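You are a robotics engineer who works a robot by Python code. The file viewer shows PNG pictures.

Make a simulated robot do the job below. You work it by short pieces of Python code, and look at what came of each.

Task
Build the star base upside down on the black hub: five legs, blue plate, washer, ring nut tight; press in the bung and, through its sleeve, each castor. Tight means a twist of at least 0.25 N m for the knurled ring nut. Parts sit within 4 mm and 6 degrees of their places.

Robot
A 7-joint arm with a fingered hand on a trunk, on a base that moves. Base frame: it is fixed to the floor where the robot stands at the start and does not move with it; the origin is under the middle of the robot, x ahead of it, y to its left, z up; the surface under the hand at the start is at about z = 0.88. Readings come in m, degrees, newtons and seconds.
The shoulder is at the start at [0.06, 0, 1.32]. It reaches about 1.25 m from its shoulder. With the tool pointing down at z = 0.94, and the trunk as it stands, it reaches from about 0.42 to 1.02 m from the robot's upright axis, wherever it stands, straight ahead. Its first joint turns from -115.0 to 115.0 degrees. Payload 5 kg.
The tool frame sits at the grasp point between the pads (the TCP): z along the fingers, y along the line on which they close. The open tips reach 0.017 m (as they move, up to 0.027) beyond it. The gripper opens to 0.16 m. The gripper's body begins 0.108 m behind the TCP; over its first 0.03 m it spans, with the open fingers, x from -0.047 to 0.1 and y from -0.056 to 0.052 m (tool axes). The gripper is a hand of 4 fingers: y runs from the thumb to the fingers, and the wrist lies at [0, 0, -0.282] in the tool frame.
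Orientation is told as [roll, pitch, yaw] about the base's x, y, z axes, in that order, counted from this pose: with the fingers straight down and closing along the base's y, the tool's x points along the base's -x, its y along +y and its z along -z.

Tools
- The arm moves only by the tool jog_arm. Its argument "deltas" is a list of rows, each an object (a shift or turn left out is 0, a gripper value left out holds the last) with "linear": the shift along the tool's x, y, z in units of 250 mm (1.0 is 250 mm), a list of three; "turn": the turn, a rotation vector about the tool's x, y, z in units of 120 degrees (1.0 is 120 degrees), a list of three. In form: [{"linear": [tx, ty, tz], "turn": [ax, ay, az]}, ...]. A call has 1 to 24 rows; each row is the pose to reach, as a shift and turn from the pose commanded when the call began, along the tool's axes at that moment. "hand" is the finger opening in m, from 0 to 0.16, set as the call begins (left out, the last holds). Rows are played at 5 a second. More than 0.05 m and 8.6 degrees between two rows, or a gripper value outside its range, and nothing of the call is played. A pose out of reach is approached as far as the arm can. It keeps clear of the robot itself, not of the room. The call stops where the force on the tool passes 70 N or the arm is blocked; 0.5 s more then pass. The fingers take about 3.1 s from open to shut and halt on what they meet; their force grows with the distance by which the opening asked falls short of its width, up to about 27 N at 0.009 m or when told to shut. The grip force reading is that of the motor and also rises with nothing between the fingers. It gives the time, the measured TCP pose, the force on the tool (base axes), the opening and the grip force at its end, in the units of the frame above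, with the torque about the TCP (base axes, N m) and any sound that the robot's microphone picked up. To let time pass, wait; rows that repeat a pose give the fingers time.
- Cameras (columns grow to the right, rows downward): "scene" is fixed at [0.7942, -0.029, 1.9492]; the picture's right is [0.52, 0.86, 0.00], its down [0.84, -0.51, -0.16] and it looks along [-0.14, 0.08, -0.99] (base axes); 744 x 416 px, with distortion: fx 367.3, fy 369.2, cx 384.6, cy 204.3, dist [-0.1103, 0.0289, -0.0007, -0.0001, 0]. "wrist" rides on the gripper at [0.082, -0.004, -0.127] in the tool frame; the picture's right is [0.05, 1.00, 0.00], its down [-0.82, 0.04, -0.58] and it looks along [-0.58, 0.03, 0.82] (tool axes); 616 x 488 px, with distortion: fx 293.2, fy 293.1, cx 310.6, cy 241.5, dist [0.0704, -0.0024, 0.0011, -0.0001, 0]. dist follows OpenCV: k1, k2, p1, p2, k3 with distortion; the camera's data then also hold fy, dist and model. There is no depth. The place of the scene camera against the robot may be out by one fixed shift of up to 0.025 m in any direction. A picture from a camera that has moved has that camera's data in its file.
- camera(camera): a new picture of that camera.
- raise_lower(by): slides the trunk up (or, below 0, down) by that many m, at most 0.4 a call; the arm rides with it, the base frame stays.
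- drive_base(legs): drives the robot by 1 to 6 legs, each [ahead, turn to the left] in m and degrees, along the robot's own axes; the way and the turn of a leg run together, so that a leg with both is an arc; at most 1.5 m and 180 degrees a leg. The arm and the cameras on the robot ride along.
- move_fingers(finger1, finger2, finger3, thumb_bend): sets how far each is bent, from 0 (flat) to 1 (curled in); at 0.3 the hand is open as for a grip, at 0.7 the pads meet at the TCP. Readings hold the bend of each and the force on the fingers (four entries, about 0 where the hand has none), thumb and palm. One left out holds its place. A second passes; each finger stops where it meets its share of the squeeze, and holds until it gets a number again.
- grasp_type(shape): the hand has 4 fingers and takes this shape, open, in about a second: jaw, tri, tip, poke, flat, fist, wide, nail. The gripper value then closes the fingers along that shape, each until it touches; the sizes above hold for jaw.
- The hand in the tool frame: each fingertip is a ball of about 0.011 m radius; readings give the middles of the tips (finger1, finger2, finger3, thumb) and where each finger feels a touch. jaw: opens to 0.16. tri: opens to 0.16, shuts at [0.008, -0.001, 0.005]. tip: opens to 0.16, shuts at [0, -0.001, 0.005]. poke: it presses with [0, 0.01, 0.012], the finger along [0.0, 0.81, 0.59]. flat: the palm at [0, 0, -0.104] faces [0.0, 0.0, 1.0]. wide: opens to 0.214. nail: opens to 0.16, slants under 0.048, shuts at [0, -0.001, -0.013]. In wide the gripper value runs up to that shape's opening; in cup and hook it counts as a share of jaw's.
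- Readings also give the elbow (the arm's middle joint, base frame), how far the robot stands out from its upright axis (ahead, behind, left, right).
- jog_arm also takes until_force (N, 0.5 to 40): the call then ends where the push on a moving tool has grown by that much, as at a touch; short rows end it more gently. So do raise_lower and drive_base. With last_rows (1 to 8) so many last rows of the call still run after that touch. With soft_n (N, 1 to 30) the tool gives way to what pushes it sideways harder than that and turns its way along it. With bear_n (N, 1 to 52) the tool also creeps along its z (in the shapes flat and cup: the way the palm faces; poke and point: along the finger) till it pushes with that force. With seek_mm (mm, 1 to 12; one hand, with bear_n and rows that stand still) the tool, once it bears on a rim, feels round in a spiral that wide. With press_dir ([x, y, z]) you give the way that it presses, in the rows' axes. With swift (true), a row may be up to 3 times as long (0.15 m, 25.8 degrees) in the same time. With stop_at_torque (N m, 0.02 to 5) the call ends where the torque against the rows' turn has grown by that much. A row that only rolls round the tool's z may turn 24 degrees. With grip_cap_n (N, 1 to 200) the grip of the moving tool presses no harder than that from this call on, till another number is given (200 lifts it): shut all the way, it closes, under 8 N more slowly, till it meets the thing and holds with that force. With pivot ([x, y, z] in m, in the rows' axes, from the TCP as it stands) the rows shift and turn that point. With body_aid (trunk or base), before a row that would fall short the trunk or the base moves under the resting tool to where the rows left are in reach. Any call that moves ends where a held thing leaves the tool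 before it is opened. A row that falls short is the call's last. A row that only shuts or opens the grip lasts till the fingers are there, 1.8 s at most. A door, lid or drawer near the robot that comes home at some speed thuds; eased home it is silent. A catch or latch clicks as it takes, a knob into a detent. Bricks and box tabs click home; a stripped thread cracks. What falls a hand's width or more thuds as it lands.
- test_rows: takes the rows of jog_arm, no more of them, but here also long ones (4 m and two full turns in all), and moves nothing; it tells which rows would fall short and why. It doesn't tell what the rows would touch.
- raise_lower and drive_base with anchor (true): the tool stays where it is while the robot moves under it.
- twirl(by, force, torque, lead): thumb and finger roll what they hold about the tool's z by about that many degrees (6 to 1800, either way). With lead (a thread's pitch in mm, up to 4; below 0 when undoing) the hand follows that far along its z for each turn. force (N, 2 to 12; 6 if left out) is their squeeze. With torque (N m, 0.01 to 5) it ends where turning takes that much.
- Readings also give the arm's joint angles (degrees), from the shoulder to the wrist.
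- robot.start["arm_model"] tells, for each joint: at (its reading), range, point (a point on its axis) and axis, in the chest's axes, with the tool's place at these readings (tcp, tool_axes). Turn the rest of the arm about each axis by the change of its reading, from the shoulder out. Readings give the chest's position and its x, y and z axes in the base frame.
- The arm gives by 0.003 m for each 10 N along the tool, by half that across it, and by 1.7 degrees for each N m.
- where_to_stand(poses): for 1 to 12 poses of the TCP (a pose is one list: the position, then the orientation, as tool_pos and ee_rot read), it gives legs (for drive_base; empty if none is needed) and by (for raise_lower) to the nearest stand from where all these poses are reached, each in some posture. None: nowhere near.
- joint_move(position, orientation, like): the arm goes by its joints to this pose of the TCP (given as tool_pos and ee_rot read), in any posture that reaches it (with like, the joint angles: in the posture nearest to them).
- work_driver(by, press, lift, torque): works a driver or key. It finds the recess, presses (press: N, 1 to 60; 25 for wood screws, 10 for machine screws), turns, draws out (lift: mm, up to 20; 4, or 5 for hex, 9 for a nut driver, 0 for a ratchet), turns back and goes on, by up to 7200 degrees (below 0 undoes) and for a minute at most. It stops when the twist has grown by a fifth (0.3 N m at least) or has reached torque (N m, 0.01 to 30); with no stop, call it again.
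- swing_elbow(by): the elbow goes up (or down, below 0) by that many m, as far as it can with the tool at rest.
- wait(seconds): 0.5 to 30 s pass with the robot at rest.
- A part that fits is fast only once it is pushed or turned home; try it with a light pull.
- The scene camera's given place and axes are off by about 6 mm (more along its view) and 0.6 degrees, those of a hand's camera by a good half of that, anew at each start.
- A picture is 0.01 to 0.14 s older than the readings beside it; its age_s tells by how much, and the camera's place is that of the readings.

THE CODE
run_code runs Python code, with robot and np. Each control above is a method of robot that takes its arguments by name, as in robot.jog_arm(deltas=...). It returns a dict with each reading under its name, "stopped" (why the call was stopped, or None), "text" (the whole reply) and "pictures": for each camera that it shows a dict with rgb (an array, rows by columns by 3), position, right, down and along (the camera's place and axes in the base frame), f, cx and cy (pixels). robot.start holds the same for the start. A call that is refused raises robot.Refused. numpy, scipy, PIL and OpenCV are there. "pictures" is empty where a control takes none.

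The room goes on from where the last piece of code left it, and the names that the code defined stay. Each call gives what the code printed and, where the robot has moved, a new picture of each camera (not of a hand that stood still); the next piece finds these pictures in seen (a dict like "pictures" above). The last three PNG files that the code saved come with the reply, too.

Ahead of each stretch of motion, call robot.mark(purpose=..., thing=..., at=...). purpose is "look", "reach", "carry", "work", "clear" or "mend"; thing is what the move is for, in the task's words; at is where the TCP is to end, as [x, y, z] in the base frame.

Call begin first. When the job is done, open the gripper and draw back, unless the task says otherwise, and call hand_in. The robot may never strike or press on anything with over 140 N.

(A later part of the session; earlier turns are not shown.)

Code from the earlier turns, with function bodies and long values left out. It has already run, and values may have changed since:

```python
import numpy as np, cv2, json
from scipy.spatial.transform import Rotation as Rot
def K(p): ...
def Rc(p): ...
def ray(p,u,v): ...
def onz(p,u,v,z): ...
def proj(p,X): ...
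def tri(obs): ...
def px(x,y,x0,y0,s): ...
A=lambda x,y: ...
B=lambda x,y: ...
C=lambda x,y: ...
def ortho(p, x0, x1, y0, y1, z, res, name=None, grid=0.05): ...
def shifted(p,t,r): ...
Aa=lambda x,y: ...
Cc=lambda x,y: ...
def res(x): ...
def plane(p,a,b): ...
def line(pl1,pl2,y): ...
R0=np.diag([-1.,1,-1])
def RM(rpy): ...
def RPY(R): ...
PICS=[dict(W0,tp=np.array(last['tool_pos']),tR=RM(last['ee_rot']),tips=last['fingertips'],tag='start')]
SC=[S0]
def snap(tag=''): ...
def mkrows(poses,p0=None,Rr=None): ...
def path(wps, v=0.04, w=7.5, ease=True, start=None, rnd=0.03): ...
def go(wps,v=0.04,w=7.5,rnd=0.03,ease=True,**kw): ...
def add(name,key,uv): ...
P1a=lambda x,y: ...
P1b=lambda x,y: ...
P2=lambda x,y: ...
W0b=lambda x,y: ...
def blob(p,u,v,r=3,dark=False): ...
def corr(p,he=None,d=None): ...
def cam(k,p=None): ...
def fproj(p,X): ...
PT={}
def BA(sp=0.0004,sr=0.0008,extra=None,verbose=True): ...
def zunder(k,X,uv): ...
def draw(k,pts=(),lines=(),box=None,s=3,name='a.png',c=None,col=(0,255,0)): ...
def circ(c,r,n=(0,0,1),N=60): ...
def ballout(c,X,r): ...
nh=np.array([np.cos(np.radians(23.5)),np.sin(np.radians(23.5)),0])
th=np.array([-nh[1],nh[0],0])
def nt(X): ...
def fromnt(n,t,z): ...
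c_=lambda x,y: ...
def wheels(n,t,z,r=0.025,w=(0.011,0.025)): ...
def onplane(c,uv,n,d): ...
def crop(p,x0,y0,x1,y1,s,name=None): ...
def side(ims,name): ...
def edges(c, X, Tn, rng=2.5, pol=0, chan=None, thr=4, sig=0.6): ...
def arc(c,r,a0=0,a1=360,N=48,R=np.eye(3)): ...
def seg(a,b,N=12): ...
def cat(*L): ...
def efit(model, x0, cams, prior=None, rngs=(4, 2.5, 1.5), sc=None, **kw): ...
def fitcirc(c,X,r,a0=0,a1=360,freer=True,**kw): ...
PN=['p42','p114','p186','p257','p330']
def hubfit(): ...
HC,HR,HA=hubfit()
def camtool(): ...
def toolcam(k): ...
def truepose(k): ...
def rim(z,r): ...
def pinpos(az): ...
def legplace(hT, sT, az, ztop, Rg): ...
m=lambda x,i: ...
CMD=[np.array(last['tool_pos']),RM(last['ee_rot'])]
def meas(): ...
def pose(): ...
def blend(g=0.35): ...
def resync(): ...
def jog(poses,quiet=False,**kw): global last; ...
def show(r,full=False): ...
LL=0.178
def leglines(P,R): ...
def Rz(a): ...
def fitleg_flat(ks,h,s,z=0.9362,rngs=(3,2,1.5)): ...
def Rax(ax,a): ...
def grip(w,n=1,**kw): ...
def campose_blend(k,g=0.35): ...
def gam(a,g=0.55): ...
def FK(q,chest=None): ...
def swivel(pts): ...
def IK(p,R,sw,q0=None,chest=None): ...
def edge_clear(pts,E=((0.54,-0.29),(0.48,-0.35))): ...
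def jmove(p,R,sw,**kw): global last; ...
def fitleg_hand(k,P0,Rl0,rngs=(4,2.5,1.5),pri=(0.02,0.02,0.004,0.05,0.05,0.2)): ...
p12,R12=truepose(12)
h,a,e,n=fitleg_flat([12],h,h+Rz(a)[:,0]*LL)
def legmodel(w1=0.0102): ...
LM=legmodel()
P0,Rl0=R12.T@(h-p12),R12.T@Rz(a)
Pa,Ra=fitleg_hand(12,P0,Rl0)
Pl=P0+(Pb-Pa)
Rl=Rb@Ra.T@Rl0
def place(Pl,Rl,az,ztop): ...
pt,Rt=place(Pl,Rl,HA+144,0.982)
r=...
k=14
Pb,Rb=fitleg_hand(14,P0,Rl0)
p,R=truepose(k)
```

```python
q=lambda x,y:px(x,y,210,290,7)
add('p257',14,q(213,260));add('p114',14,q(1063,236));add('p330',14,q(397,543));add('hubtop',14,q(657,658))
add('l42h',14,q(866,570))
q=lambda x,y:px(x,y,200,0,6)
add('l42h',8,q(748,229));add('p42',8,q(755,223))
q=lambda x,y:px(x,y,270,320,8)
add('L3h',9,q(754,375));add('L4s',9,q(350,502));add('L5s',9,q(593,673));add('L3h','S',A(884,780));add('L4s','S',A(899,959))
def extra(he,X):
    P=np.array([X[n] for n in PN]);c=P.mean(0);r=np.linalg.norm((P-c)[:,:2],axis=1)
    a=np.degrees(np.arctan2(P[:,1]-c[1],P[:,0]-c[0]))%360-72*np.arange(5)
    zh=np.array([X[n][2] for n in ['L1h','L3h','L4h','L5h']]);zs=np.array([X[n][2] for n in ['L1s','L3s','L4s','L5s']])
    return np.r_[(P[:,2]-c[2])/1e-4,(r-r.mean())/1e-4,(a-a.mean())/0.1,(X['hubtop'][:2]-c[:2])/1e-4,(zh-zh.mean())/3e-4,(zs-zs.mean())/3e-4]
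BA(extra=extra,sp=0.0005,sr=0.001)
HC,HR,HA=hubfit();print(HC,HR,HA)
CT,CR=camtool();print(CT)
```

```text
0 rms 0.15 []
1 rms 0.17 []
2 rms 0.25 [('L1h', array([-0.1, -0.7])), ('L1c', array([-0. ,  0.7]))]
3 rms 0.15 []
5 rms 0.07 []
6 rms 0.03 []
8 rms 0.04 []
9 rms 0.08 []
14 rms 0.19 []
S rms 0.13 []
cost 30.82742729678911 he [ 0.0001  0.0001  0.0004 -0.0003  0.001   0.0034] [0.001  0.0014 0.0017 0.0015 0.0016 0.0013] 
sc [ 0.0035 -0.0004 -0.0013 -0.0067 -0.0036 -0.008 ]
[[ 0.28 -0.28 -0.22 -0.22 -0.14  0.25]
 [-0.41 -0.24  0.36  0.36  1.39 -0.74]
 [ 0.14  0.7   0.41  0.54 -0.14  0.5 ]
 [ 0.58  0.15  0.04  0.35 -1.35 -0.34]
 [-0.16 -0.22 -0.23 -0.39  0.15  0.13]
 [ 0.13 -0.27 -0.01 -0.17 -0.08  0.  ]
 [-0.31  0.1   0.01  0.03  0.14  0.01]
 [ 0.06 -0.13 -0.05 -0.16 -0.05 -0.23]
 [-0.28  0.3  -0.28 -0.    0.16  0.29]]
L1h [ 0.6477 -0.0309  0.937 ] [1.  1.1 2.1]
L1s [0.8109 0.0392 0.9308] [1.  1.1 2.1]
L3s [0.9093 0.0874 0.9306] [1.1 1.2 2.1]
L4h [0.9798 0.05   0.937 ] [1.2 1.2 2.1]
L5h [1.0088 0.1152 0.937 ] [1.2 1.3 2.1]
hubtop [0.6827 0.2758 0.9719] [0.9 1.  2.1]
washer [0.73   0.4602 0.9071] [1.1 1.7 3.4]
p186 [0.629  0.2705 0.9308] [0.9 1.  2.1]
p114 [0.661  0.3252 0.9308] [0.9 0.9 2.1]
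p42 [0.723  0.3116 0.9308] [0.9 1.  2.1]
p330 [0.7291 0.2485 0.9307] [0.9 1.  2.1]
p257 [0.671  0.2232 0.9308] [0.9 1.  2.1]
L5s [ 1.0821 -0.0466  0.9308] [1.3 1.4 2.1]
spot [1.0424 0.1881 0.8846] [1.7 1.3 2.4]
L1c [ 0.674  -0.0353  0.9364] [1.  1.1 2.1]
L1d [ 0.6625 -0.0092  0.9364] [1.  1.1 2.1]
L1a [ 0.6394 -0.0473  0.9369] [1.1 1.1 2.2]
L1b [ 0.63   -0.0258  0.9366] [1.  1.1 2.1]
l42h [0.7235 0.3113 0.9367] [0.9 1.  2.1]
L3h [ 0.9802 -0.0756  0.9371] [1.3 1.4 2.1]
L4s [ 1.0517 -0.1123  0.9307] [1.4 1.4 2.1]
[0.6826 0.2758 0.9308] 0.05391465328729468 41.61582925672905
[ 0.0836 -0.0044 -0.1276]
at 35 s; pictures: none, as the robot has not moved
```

```python
ZT=0.937
p12,R12=truepose(12)
h,a,e,n=fitleg_flat([12],h,h+Rz(a)[:,0]*LL,z=ZT)
P0,Rl0=R12.T@(h-p12),R12.T@Rz(a)
Pa,Ra=fitleg_hand(12,P0,Rl0);Pb,Rb=fitleg_hand(14,P0,Rl0)
Pl=P0+(Pb-Pa);Rl=Rb@Ra.T@Rl0
def setcmd(k): CMD[0],CMD[1]=truepose(k)
def lower_leg(Pl,Rl,az,k,extra=0.003,uf=6):
    setcmd(k);p,R=pose()
    pt,Rt=place(Pl,Rl,az,ZT);print('corr mm',np.round((pt-p)*1000,1),Rot.from_matrix(Rt@R.T).as_rotvec(degrees=True))
    robot.mark(purpose='carry',thing='leg',at=list(pt))
    H=p[2]-pt[2];zs=np.arange(H-0.004,0.004,-0.005).tolist()+[0.002,-0.001,-extra]
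    return jog([(pt+[0,0,z],Rt) for z in zs],until_force=uf)
r=lower_leg(Pl,Rl,HA+144,14)
snap('in slot186')
```

```text
inhand [-0.1  0.   0.3] [ 0.04 -0.52  0.03] 0.2860698874532678 [86]
inhand [-0.3 -0.5  0.5] [ 0.11 -0.66  0.24] 0.24034583224452014 [78]
corr mm [ -0.    1.2 -45.4] [ 0.2562 -0.0611  0.0692]
t=38.4 tool_pos=[0.5475, 0.2636, 0.9204] ee_rot=[4.3, -0.4, 5.7] wrist_force=[0.5, -0.4, -2.1] wrist_torque=[0.06, -0.07, 0.05] width=0.0213 grip_force=27.0 finger forces=[8.6, 8.3, 8.8, 0.0, 25.3, 0.0] STOP: stopped in row 11: the force on the tool changed by as much as was asked; the commanded pose now lies on the row's line, as far along as the tool got
   ['touch: [[0.0303, 0.0107, 0.0064], [0.0007, 0.0121, 0.0048], [-0.0309, 0.0138, 0.0059], [0.0002, -0.0141, 0.0051]]', 'joint angles: [-36.7, 46.3, -12.1, 119.9, 46.6, 17.5, -112.2]', "joints allow a turn about the tool's z of: [310.0, -160.0]", 'stops so far: 1', "stopped in row 11: the force on the tool changed by as much as was asked; the commanded pose now lies on the row's line, as far along as the tool got"]
   err mm [-1.   0.5  2.2]
pic 15 in slot186
at 38 s; pictures: scene, wrist
```

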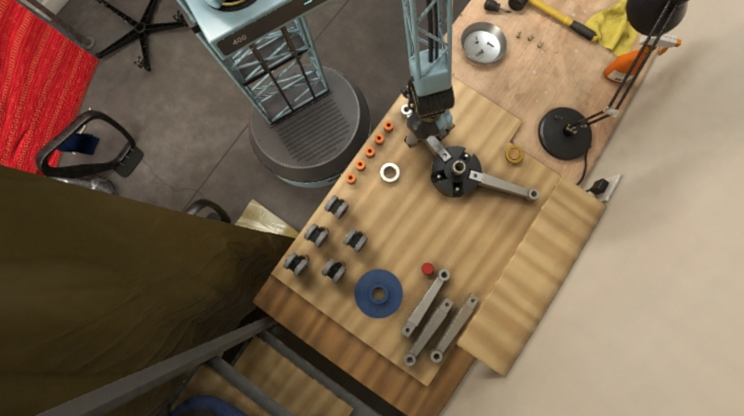

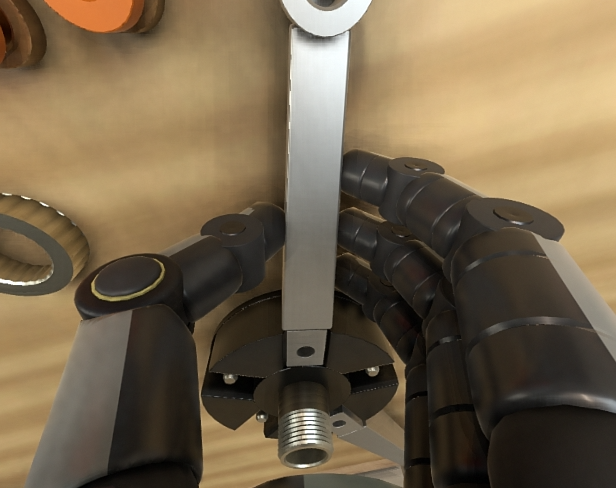

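```python
for n in ['L3h','L3s','L4h','L4s','L5h','L5s']: print(n,nt(PT[n]))
c=toolcam(0)
print('open hand DIP',onplane(c,(552,177),np.array([1.,0,0]),0.0425),'thumb IP',onplane(c,(99,225),np.array([1.,0,0]),0.0135),onplane(c,(82,289),np.array([1.,0,0]),0.018))
c=toolcam(1)
print('0.112 DIP',onplane(c,(514,176),np.array([1.,0,0]),0.0425),'thumb IP',onplane(c,(138,226),np.array([1.,0,0]),0.0135))
g3=fromnt(0.866,-0.402,0.924)
R3g=Rax(th,-9)@RM([0,0,113.5]);print(nt(-R3g[:,2]),nt(R3g[:,1]))
for sw in (-35,-20,0,20):
  for j7 in(-170,170):
    qq,e=IK(g3,R3g,sw,q0=[5,70,0,60,0,50,j7]);pts=FK(qq)[2]
    if e<1: print(sw,qq.round(1),round(e,2),pts[3],edge_clear(pts))
p,R=pose()
w=[(p+[0,0,0.09],R),(fromnt(0.68,-0.22,1.03),RM([0,0,60])),(g3+[0,0,0.08]-nh*0.02,R3g),(g3,R3g)]
print(robot.test_rows(deltas=mkrows(w))['text'])
```

```text
L3h [ 0.8688 -0.4602  0.9371]
L3s [ 0.8687 -0.2825  0.9306]
L4h [ 0.9184 -0.3448  0.937 ]
L4s [ 0.9197 -0.5223  0.9307]
L5h [ 0.9711 -0.2966  0.937 ]
L5s [ 0.9737 -0.4742  0.9308]
open hand DIP [ 0.0425  0.0868 -0.0221] thumb IP [ 0.0135 -0.0872 -0.0224] [ 0.018  -0.0675 -0.063 ]
0.112 DIP [ 0.0425  0.0733 -0.0221] thumb IP [ 0.0135 -0.0725 -0.0219]
[-0.1564 -0.      0.9877] [-0.9877  0.     -0.1564]
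-35 [ 18.   71.5  31.1  63.2 -35.4  45.5 172. ] 0.18 [ 0.5285 -0.1289  1.4425] [0.161, 0.226]
-20 [ 13.3  69.3  21.2  63.3 -22.8  42.9 165.6] 0.0 [ 0.532  -0.0963  1.4576] [0.194, 0.259]
0 [  2.7  67.5  -0.   63.3   6.   41.3 149.5] 0.0 [ 0.5373 -0.0231  1.4704] [0.266, 0.332]
20 [ -7.9  69.3 -21.2  63.3  33.8  45.  134.6] 0.0 [0.539  0.0503 1.4576] [0.33, 0.403]
every row is in reach
fingertips at the last pose, as now bent (base frame): [[0.95, -0.059, 0.915], [0.937, -0.031, 0.915], [0.924, -0.004, 0.915], [0.976, -0.015, 0.924]]
at 38 s; pictures: scene, wrist
```

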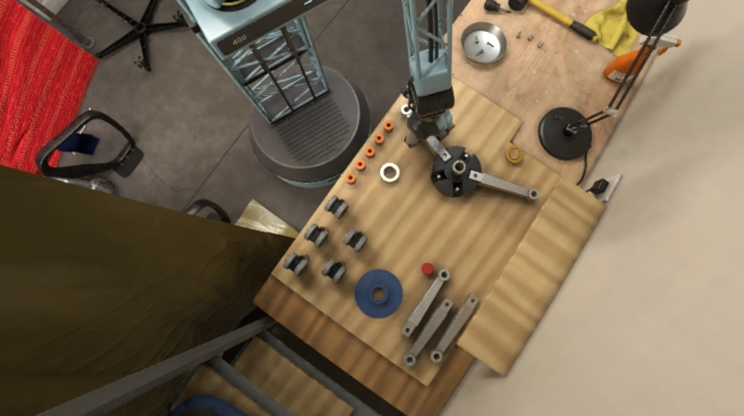

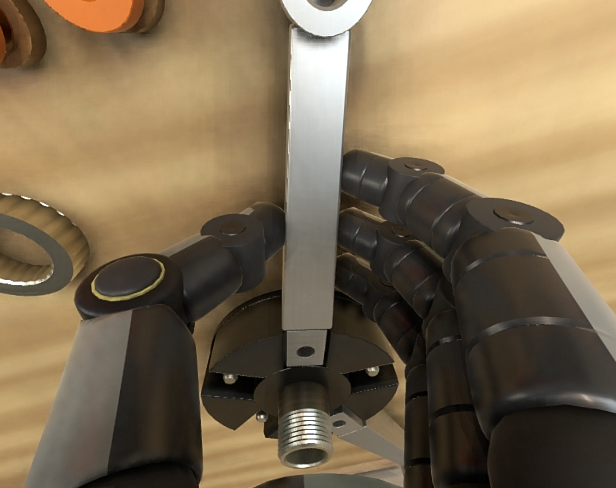

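```python
p,R=pose()
robot.mark(purpose='clear',thing='leg',at=list(p+[0,0,0.06]))
r=jog([(p,R),(p,R)],hand=0.038)
snap('released2')
p,R=pose()
hov=g3+[0,0,0.065]-nh*0.010
robot.mark(purpose='reach',thing='leg',at=list(g3))
def turnpath(p0,R0_,pts,Rend,dyaw,n,lead=0.0):
    # positions along a rounded polyline, orientation: yaw by dyaw plus the rest blended in; eased
    P=path([(q,R0_) for q in pts],v=0.002,ease=False,start=(p0,R0_),rnd=0.05)
    P=np.array([p0]+[a for a,_ in P])
    rest=Rot.from_matrix((Rz(dyaw)@R0_).T@Rend).as_rotvec()
    w=np.ones(n);w[0]=w[-1]=0.4;w[1]=w[-2]=0.8;s=np.cumsum(w)/w.sum()
    out=[]
    for a in s:
        b=np.clip((a-lead)/(1-lead),0,1)
        out.append((P[int(round(a*(len(P)-1)))],Rz(dyaw*b)@R0_@Rot.from_rotvec(rest*b).as_matrix()))
    return out
def steps(ps):
    p,R=pose();P=[(p,R)]+ps
    return max(np.linalg.norm(P[i+1][0]-P[i][0]) for i in range(len(ps))),max(np.degrees(Rot.from_matrix(P[i][1].T@P[i+1][1]).magnitude()) for i in range(len(ps)))
ps=turnpath(p,R,[p+[0,0,0.11],hov+[0,0,0.04]-nh*0.03,hov],R3g,-252.2,20,lead=0.08)
print(steps(ps));print(robot.test_rows(deltas=mkrows(ps))['text'])
for a,b in ps: print(a,RPY(b).round(0))
```

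```text
t=39.9 tool_pos=[0.5466, 0.2632, 0.9202] ee_rot=[4.3, -0.4, 5.7] wrist_force=[0.9, -0.3, -0.1] wrist_torque=[-0.03, -0.03, -0.01] width=0.0383 grip_force=0.1 finger forces=[0.1, 0.0, 0.0, 0.1, 0.0, 0.1] STOP: None
   ['mean force: [0.34, 0.54, -0.1]', 'joint angles: [-36.6, 46.4, -12.1, 120.0, 46.6, 17.5, -112.2]', "joints allow a turn about the tool's z of: [310.0, -160.0]", 'stops so far: 1']
   err mm [-0.9 -0.4 -0.2]
pic 16 released2
(np.float64(0.035949782228114395), np.float64(14.921735935236097))
would fall short: row 15, 16, 17, 18, 19 (row 15: joint 7 at its end (1 is at the shoulder); short by 0.005 m and 50.0 degrees; another posture of the arm reaches the last pose; with body_aid the robot looks for a place from which the rows are in reach)
fingertips at the last pose, as now bent (base frame): [[0.931, -0.067, 0.978], [0.92, -0.039, 0.979], [0.907, -0.012, 0.978], [0.975, -0.015, 0.99]]
[0.5472 0.2635 0.9343] [ 4. -0.  6.]
[0.5472 0.2635 0.9622] [ 4. -0.  6.]
[0.5473 0.2634 0.9961] [ 4. -0. -5.]
[0.5536 0.2582 1.0237] [  3.  -0. -20.]
[0.5749 0.2408 1.0302] [  2.  -0. -35.]
[0.6011 0.2194 1.0301] [  1.  -0. -50.]
[0.6289 0.1967 1.03  ] [  1.  -0. -65.]
[0.6552 0.1752 1.0299] [ -0.  -0. -80.]
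[0.683  0.1525 1.0298] [ -1.  -0. -95.]
[0.7093 0.131  1.0297] [  -2.   -0. -109.]
[0.7356 0.1096 1.0297] [  -3.   -0. -124.]
[0.7634 0.0869 1.0296] [  -3.   -0. -139.]
[0.7896 0.0654 1.0295] [  -4.   -0. -154.]
[0.8175 0.0427 1.0294] [  -5.   -0. -169.]
[0.8437 0.0212 1.0293] [ -6.  -0. 176.]
[ 0.87   -0.0003  1.0292] [ -6.  -0. 161.]
[ 0.8977 -0.0225  1.0287] [ -7.  -0. 146.]
[ 0.9214 -0.0338  1.0193] [ -8.  -0. 131.]
[ 0.9376 -0.0306  1.0001] [ -9.  -0. 119.]
[ 0.9453 -0.0273  0.989 ] [ -9.   0. 113.]
at 40 s; pictures: scene, wrist
```

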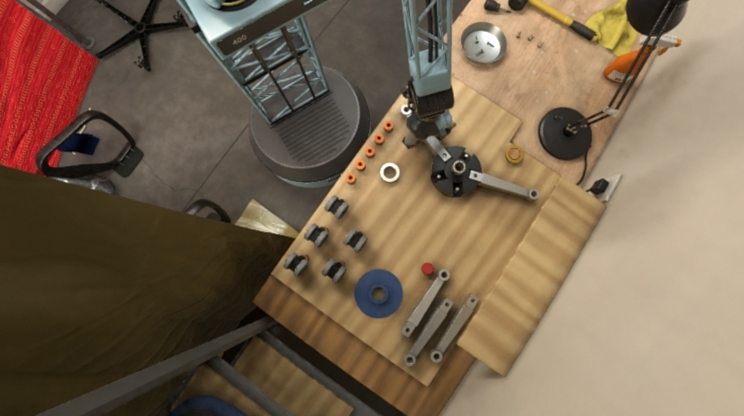

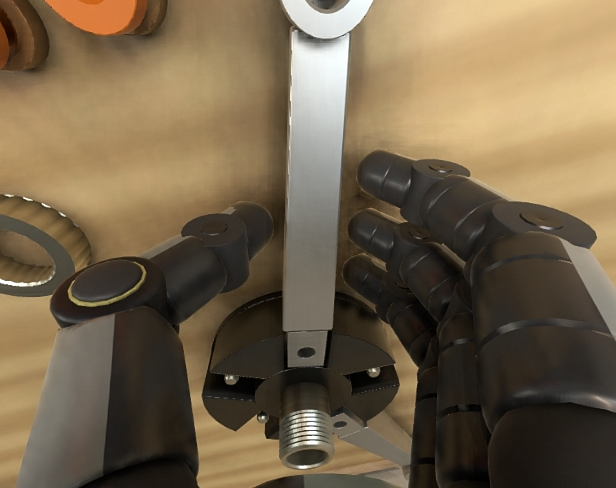

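```python
def mkrows(poses,p0=None,Rr=None):
    if p0 is None: p0,Rr=pose()
    out=[];prev=np.zeros(3)
    for p,R in poses:
        v=Rot.from_matrix(Rr.T@R).as_rotvec(degrees=True);n=np.linalg.norm(v)
        if n>1:
            alt=v-v/n*360
            if np.linalg.norm(alt-prev)<np.linalg.norm(v-prev): v=alt
        prev=v
        out.append({'linear':[float(a) for a in Rr.T@(np.array(p)-p0)/0.25],'turn':[float(a) for a in v/120]})
    return out
print(robot.test_rows(deltas=mkrows(ps))['text'])
print(np.array([r['turn'] for r in mkrows(ps)])*120)
```

```text
every row is in reach
fingertips at the last pose, as now bent (base frame): [[0.931, -0.067, 0.978], [0.92, -0.039, 0.979], [0.907, -0.012, 0.978], [0.975, -0.015, 0.99]]
[[  0.       0.       0.    ]
 [  0.       0.       0.    ]
 [  0.6444  -0.742   10.8185]
 [  1.5053  -1.5858  25.6915]
 [  2.3137  -2.2271  40.5775]
 [  3.0411  -2.6666  55.4753]
 [  3.6578  -2.9051  70.383 ]
 [  4.131   -2.9436  85.2989]
 [  4.4243  -2.7829 100.2205]
 [  4.4964  -2.4242 115.145 ]
 [  4.2988  -1.8689 130.0683]
 [  3.774   -1.1187 144.9854]
 [  2.8513  -0.1759 159.889 ]
 [  1.4422   0.9567 174.769 ]
 [ -0.5677   2.275  189.6104]
 [ -3.3303   3.7734 204.3904]
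 [ -7.0542   5.4435 219.0734]
 [-12.0366   7.2728 233.6004]
 [-17.2184   8.8374 245.0434]
 [-20.3145   9.6483 250.6777]]
at 40 s; pictures: scene, wrist
```

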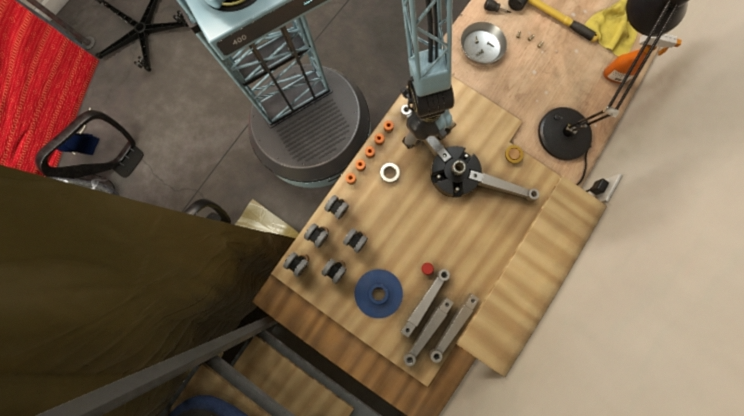

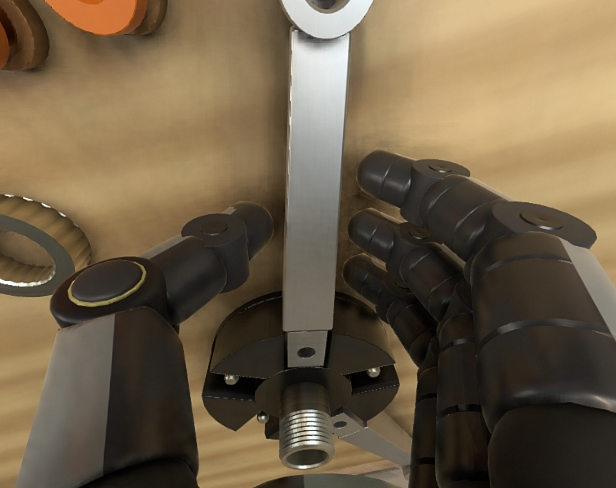

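```python
r=jog(ps,swift=True)
print(swivel(FK(r['joint angles'])[2]),r['fingertips'])
snap('hover3');k=len(PICS)-1
Ls=[]
for a,b in(('L3h','L3s'),('L4h','L4s'),('L5h','L5s')):
    d=PT[b]-PT[a];Ls+=leglines(PT[a],Rz(np.degrees(np.arctan2(d[1],d[0]))))
draw(k,lines=Ls,box=(100,0,450,330),s=4);
```

```text
t=44.4 tool_pos=[0.9458, -0.0267, 0.99] ee_rot=[-8.5, -0.1, 113.7] wrist_force=[0.4, 0.5, -0.4] wrist_torque=[0.0, 0.0, 0.0] width=0.0383 grip_force=0.1 finger forces=[0.0, 0.1, 0.1, 0.0, 0.0, 0.0] STOP: None
   ['joint angles: [-25.2, 78.2, -63.2, 66.7, 75.5, 66.8, 118.7]', "joints allow a turn about the tool's z of: [50.0, -350.0]", 'stops so far: 1']
   err mm [0.5 0.6 1. ]
61.06975415979954 [[0.0301, 0.0293, 0.007], [-0.001, 0.0286, 0.0065], [-0.0303, 0.0299, 0.0069], [0.0002, -0.0314, 0.0039]]
pic 17 hover3
at 44 s; pictures: scene, wrist, a.png
```

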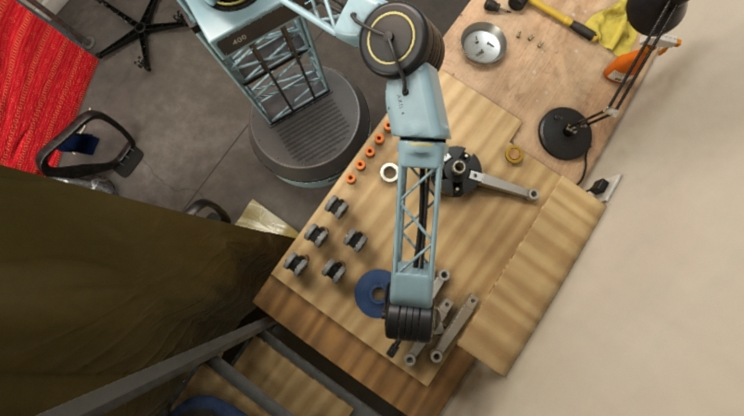

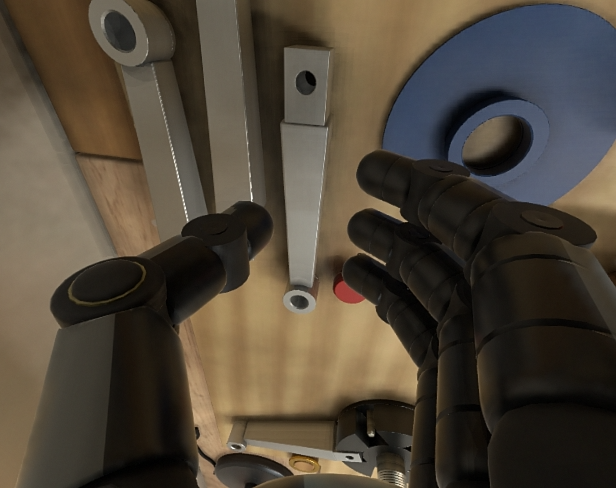

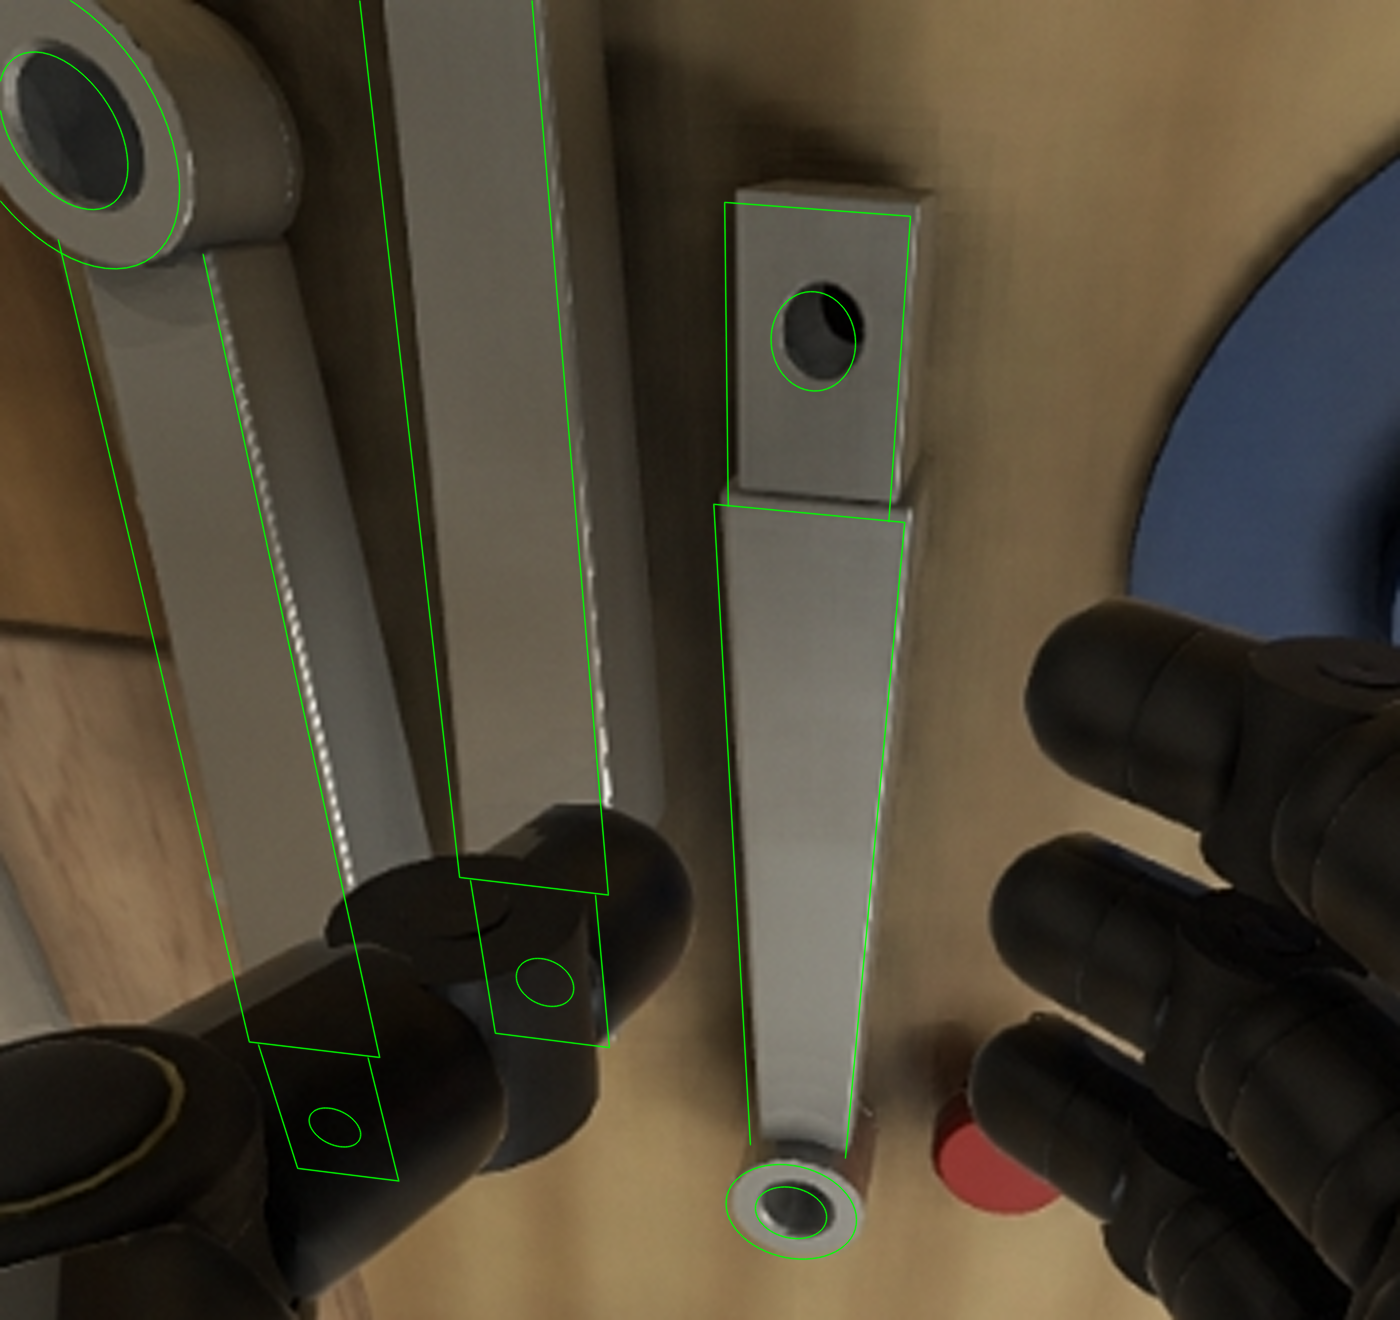

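```python
SC.append(seen['scene'])
k=17;c=cam(k)
for n,r_,a0,a1 in(('L3h',0.0058,0,360),('L3s',0.0152,0,360),('L5s',0.0152,0,360)):
    X,rr,e,m=fitcirc(c,PT[n]+(-nh-th)*0.001,r_,a0,a1,freer=False,rngs=(3,2,1.5));print(n,nt(X),e,m);add(n,k,fproj(c,X)[0])
draw(k,pts=[PT['l42h'],PT['p330'],PT['washer']],box=(210,390,430,488),s=7,name='b.png')
BA(extra=extra,sp=0.0005,sr=0.001)
HC,HR,HA=hubfit();print(HC,HR,HA)
CT,CR=camtool();print(CT)
```

```text
L3h [ 0.8674 -0.4614  0.9371] 0.35957481164912847 [48]
L3s [ 0.8672 -0.2842  0.9306] 0.12438661870755018 [48]
L5s [ 0.9713 -0.4752  0.9308] 0.13689803600970057 [38]
0 rms 0.15 []
1 rms 0.18 []
2 rms 0.26 [('L1h', array([-0.1, -0.7])), ('L1c', array([-0. ,  0.7]))]
3 rms 0.16 []
5 rms 0.09 []
6 rms 0.03 []
8 rms 0.04 []
9 rms 0.08 []
14 rms 0.20 []
17 rms 0.04 []
S rms 0.13 []
cost 32.34010646704345 he [-0.0007 -0.0004  0.0006  0.0002  0.0005  0.0037] [0.0006 0.0011 0.0017 0.0013 0.0014 0.0013] 
sc [ 0.0049 -0.0017 -0.0017 -0.0065 -0.0024 -0.0085]
[[ 0.61 -0.22 -0.26 -0.06 -0.47  0.25]
 [-0.29 -0.22  0.31  0.46  1.31 -0.83]
 [ 0.04  0.63  0.41  0.5  -0.06  0.48]
 [ 0.42  0.01 -0.04  0.27 -1.23 -0.35]
 [-0.21 -0.28 -0.3  -0.5   0.19  0.17]
 [ 0.03 -0.27 -0.01 -0.17 -0.02  0.  ]
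 [-0.43  0.07  0.01  0.02  0.18  0.01]
 [ 0.06 -0.16 -0.13 -0.27  0.1  -0.2 ]
 [-0.23  0.39 -0.27  0.06  0.13  0.34]
 [ 0.07  0.14  0.31  0.2  -0.16 -0.04]]
L1h [ 0.6477 -0.032   0.9363] [0.6 0.6 2.1]
L1s [0.811  0.0382 0.93  ] [0.6 0.5 2. ]
L3s [0.9096 0.0863 0.9298] [0.5 0.5 2. ]
L4h [0.98   0.0488 0.9362] [0.7 0.6 2.1]
L5h [1.0091 0.1141 0.9362] [0.7 0.6 2.1]
hubtop [0.6829 0.275  0.9712] [0.5 0.5 2. ]
washer [0.7303 0.4595 0.9063] [0.9 1.5 3.3]
p186 [0.6292 0.2697 0.93  ] [0.5 0.5 2. ]
p114 [0.6612 0.3244 0.93  ] [0.5 0.5 2. ]
p42 [0.7232 0.3108 0.93  ] [0.5 0.5 2. ]
p330 [0.7294 0.2476 0.9299] [0.5 0.5 2. ]
p257 [0.6712 0.2223 0.93  ] [0.5 0.5 2. ]
L5s [ 1.0818 -0.0479  0.9301] [0.7 0.6 2.1]
spot [1.0428 0.187  0.8837] [1.4 0.7 2.4]
L1c [ 0.674  -0.0363  0.9357] [0.6 0.6 2.1]
L1d [ 0.6625 -0.0102  0.9357] [0.6 0.6 2.1]
L1a [ 0.6394 -0.0484  0.9362] [0.6 0.6 2.1]
L1b [ 0.63   -0.0268  0.9359] [0.6 0.6 2.1]
l42h [0.7238 0.3105 0.9358] [0.5 0.5 2. ]
L3h [ 0.9806 -0.0767  0.9363] [0.6 0.6 2.1]
L4s [ 1.0518 -0.1135  0.9299] [0.9 0.8 2.1]
[0.6828 0.275  0.93  ] 0.053972938693794756 41.576832708773324
[ 0.0836 -0.0051 -0.1272]
at 44 s; pictures: b.png
```

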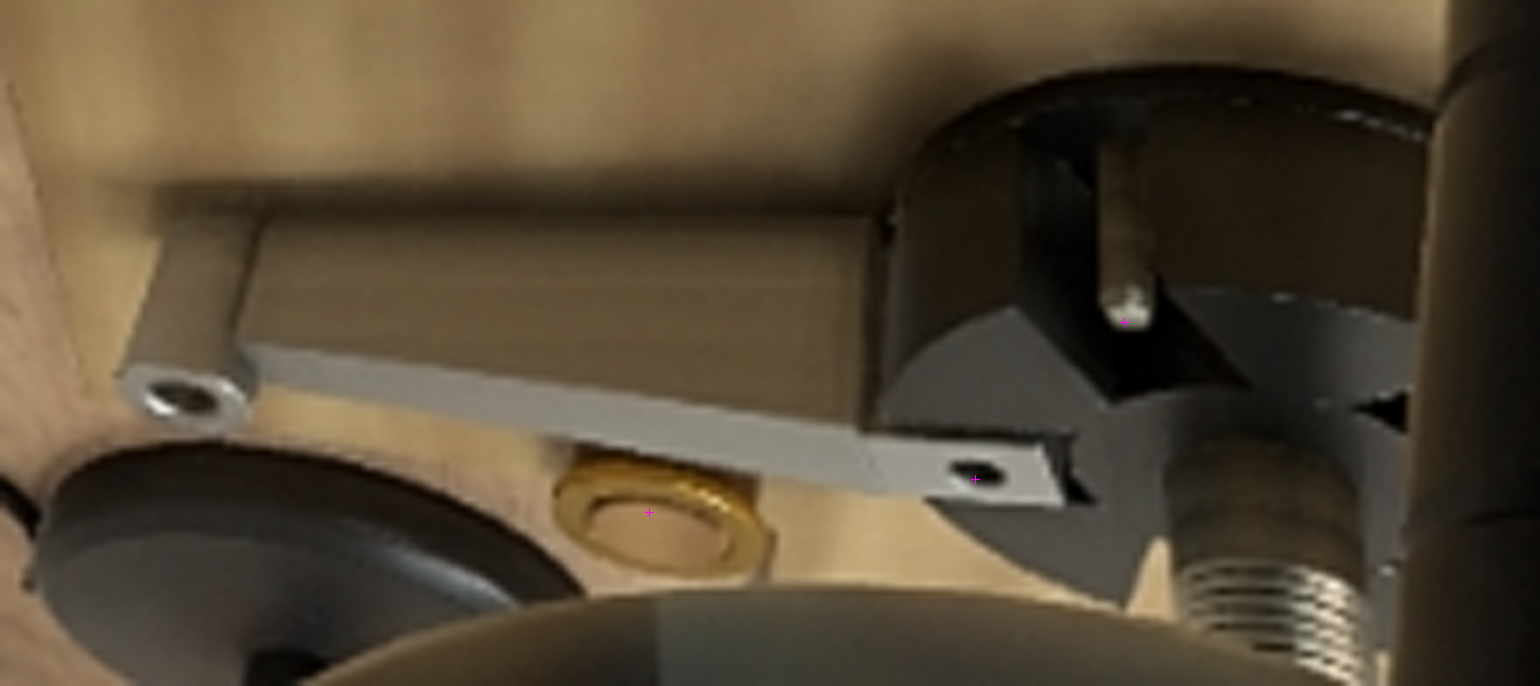

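```python
q=lambda x,y:px(x,y,210,390,7)
add('l42h',17,q(978,472));add('p330',17,q(1128,320));add('washer',17,q(660,524))
BA(extra=extra,sp=0.0005,sr=0.001,verbose=False);HC,HR,HA=hubfit();CT,CR=camtool();print(HC,HA,CT,PT['washer'],PT['L3h'])
ZT=PT['L3h'][2]
h3,a3,e,n=fitleg_flat([17],PT['L3h'],PT['L3s'],z=ZT);print(nt(h3),a3,e,n)
h4,a4,e,n=fitleg_flat([17,9,2],PT['L4h'],PT['L4s'],z=ZT,rngs=(2,1.5));print(nt(h4),a4,e,n)
setcmd(17);print(CMD[0],meas()[0])
thumb=np.array([0,-0.0316,0.004])
n3=nt(h3)[0]
def tcp_for(tip,X,R): return X-R@tip
ps=[(tcp_for(thumb,fromnt(n3+dn,-0.400,z),R3g),R3g) for dn,z in[(0.022,0.985),(0.0245,0.972),(0.0247,0.96),(0.0247,0.95),(0.0247,0.943),(0.0246,0.937),(0.0242,0.933),(0.0235,0.9295),(0.0228,0.927)]]
robot.mark(purpose='reach',thing='leg',at=list(ps[-1][0]))
r=jog(ps,until_force=5)
snap('at leg3')
```

```text
[0.6829 0.2751 0.9301] 41.59689586740393 [ 0.0834 -0.005  -0.1273] [0.7293 0.4577 0.9095] [ 0.9804 -0.0767  0.9364]
[ 0.8686 -0.4613  0.9364] 113.59340730032397 0.2585319324933159 [118]
[ 0.9181 -0.3452  0.9364] -66.09768947506282 0.40292047135100284 [30, 76, 66]
[ 0.9431 -0.0271  0.9894] [ 0.9458 -0.0267  0.99  ]
t=47.7 tool_pos=[0.9494, -0.024, 0.9263] ee_rot=[-9.5, 0.1, 113.2] wrist_force=[0.4, 0.8, -0.6] wrist_torque=[-0.01, -0.02, -0.02] width=0.0372 grip_force=0.1 finger forces=[0.0, 0.0, 0.0, 0.0, 1.7, 0.0] STOP: None
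   ['touch: [-, -, -, [0.0001, -0.0332, 0.0038]]', 'joint angles: [-24.4, 82.4, -61.2, 65.1, 78.7, 62.9, 118.3]', "joints allow a turn about the tool's z of: [50.0, -350.0]", 'stops so far: 1']
   err mm [1.6 0.1 0.3]
pic 18 at leg3
at 48 s; pictures: scene, wrist
```

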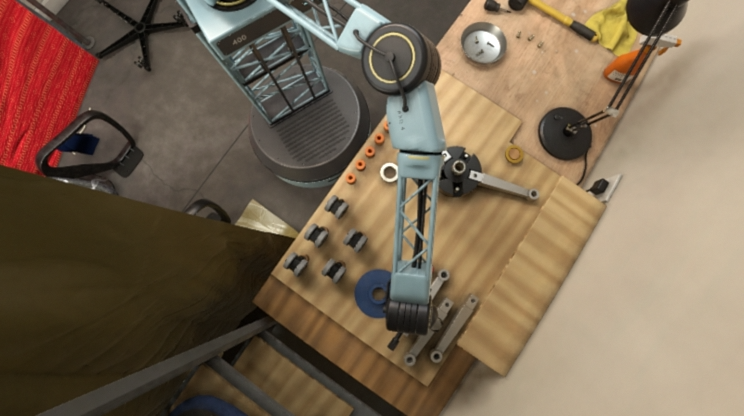

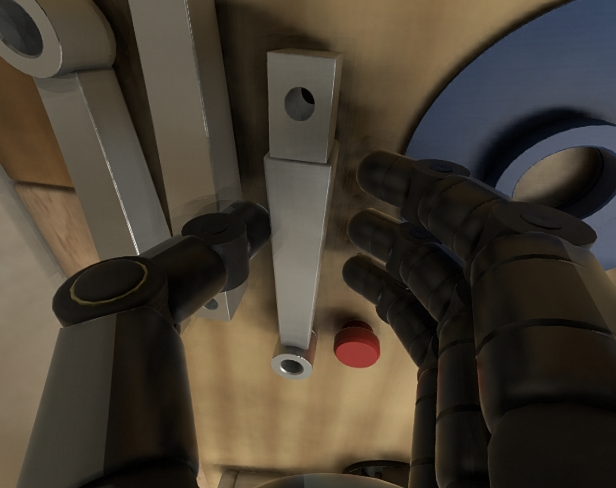

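```python
r=grip(0.0)
snap('gripped3')
p,R=pose()
robot.mark(purpose='carry',thing='leg',at=[0.635,0.38,0.925])
r=go([(p+[0,0,0.03]-nh*0.004,R),(p+[0,0,0.09]-nh*0.03+th*0.03,R)],v=0.03,rnd=0.02)
snap('lift3');print(r['fingertips'])
p18,R18=truepose(18)
h,a,e,n=fitleg_flat([18],h3,h3+Rz(a3)[:,0]*LL,z=ZT,rngs=(4,2.5,1.5));print(nt(h),a,e,n)
P0,Rl0=R18.T@(h-p18),R18.T@Rz(a)
side([PICS[19]['rgb'],PICS[20]['rgb']],'a.png')
```

```text
t=49.1 tool_pos=[0.9498, -0.0244, 0.9262] ee_rot=[-9.4, 0.1, 113.2] wrist_force=[-0.4, -0.3, 0.4] wrist_torque=[-0.04, 0.05, -0.04] width=0.0224 grip_force=26.8 finger forces=[5.3, 4.1, 4.8, 0.1, 13.5, 0.0] STOP: None
   ['mean force: [-0.32, 0.14, 0.23]', 'touch: [[0.0306, 0.0094, 0.008], [-0.0007, 0.0082, 0.0087], [-0.0299, 0.0072, 0.0076], [-0.0003, -0.0209, 0.0028]]', 'joint angles: [-24.4, 82.5, -61.3, 64.9, 78.6, 63.0, 118.4]', "joints allow a turn about the tool's z of: [50.0, -350.0]", 'stops so far: 1']
   err mm [ 1.5 -0.4  0.1]
   tips [[0.0299, 0.0169, 0.0053], [0.0002, 0.0161, 0.0069], [-0.0299, 0.0149, 0.0071], [-0.001, -0.0307, 0.0037]]
pic 19 gripped3
t=50.6 tool_pos=[0.9096, -0.0101, 1.0151] ee_rot=[-9.5, 0.2, 113.2] wrist_force=[0.1, 0.1, -2.5] wrist_torque=[-0.07, -0.01, -0.01] width=0.0235 grip_force=26.8 finger forces=[9.1, 7.8, 8.5, 0.0, 25.2, 0.0] STOP: None
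   ['touch: [[0.031, 0.0085, 0.0071], [-0.0004, 0.0089, 0.0066], [-0.0293, 0.0075, 0.0076], [-0.0006, -0.0198, 0.0036]]', 'joint angles: [-30.7, 74.4, -64.4, 76.6, 76.6, 65.4, 114.9]', "joints allow a turn about the tool's z of: [50.0, -360.0]", 'stops so far: 1']
   err mm [ 0.2 -1.5 -1. ]
pic 20 lift3
[[0.0299, 0.0169, 0.0053], [-0.0002, 0.0154, 0.0059], [-0.0299, 0.0149, 0.0071], [0.0007, -0.0294, 0.0039]]
[ 0.8659 -0.4585  0.9364] 112.4540463708224 0.3984089974552768 [95]
at 51 s; pictures: scene, wrist, a.png
```

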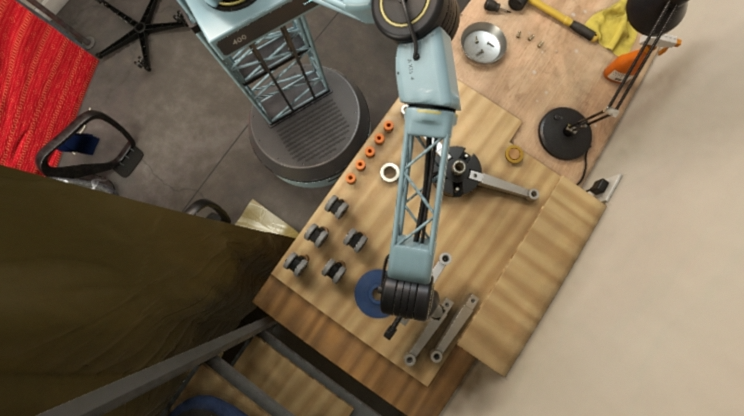

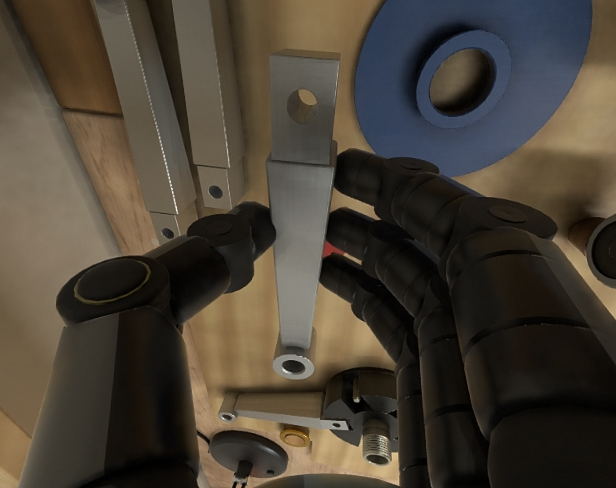

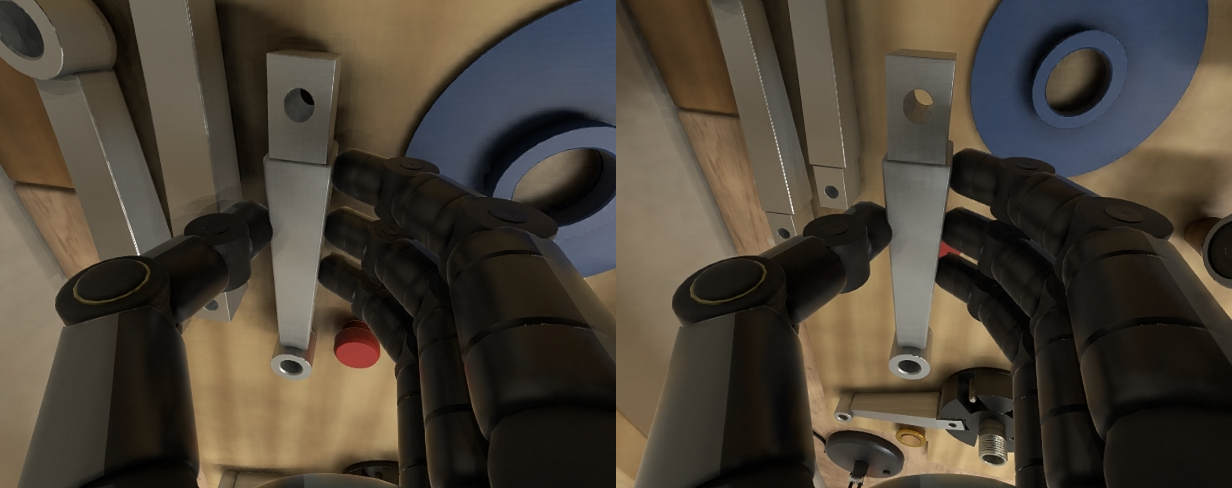

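```python
k=20
Pa,Ra=fitleg_hand(18,P0,Rl0);Pb,Rb=fitleg_hand(20,Pa,Ra,rngs=(5,3,1.5))
def leglines2(P,R): return leglines(P,R)+[P+l@R.T for l in [circ([0,0,-0.0335],0.0058),np.array([[-0.0146,0.012,0],[-0.0146,0.012,-0.0335],[-0.0146,-0.012,-0.0335],[-0.0146,-0.012,0]])]]
side([draw(18,c=toolcam(18),lines=leglines2(Pa,Ra),box=(250,30,360,390),s=4,name=None),draw(k,c=toolcam(k),lines=leglines2(Pb,Rb),box=(250,30,360,390),s=4,name=None),crop(PICS[k],250,30,360,390,4)],'a.png')
print(Pa,Pb,RPY(R18@Ra@R0),RPY(R18@Rb@R0))
```

```text
inhand [1.5 0.1 0.5] [-0.36 -0.52  0.08] 0.265003701203143 [118]
inhand [-0.5  1.1 -0.4] [-3.68  0.21  0.21] 0.369153111375247 [113]
[ 0.0615 -0.0079 -0.0081] [ 0.0609 -0.0068 -0.0085] [ -0.3571  -0.5184 112.5307] [ -4.0418  -0.3007 112.7363]
at 51 s; pictures: a.png
```

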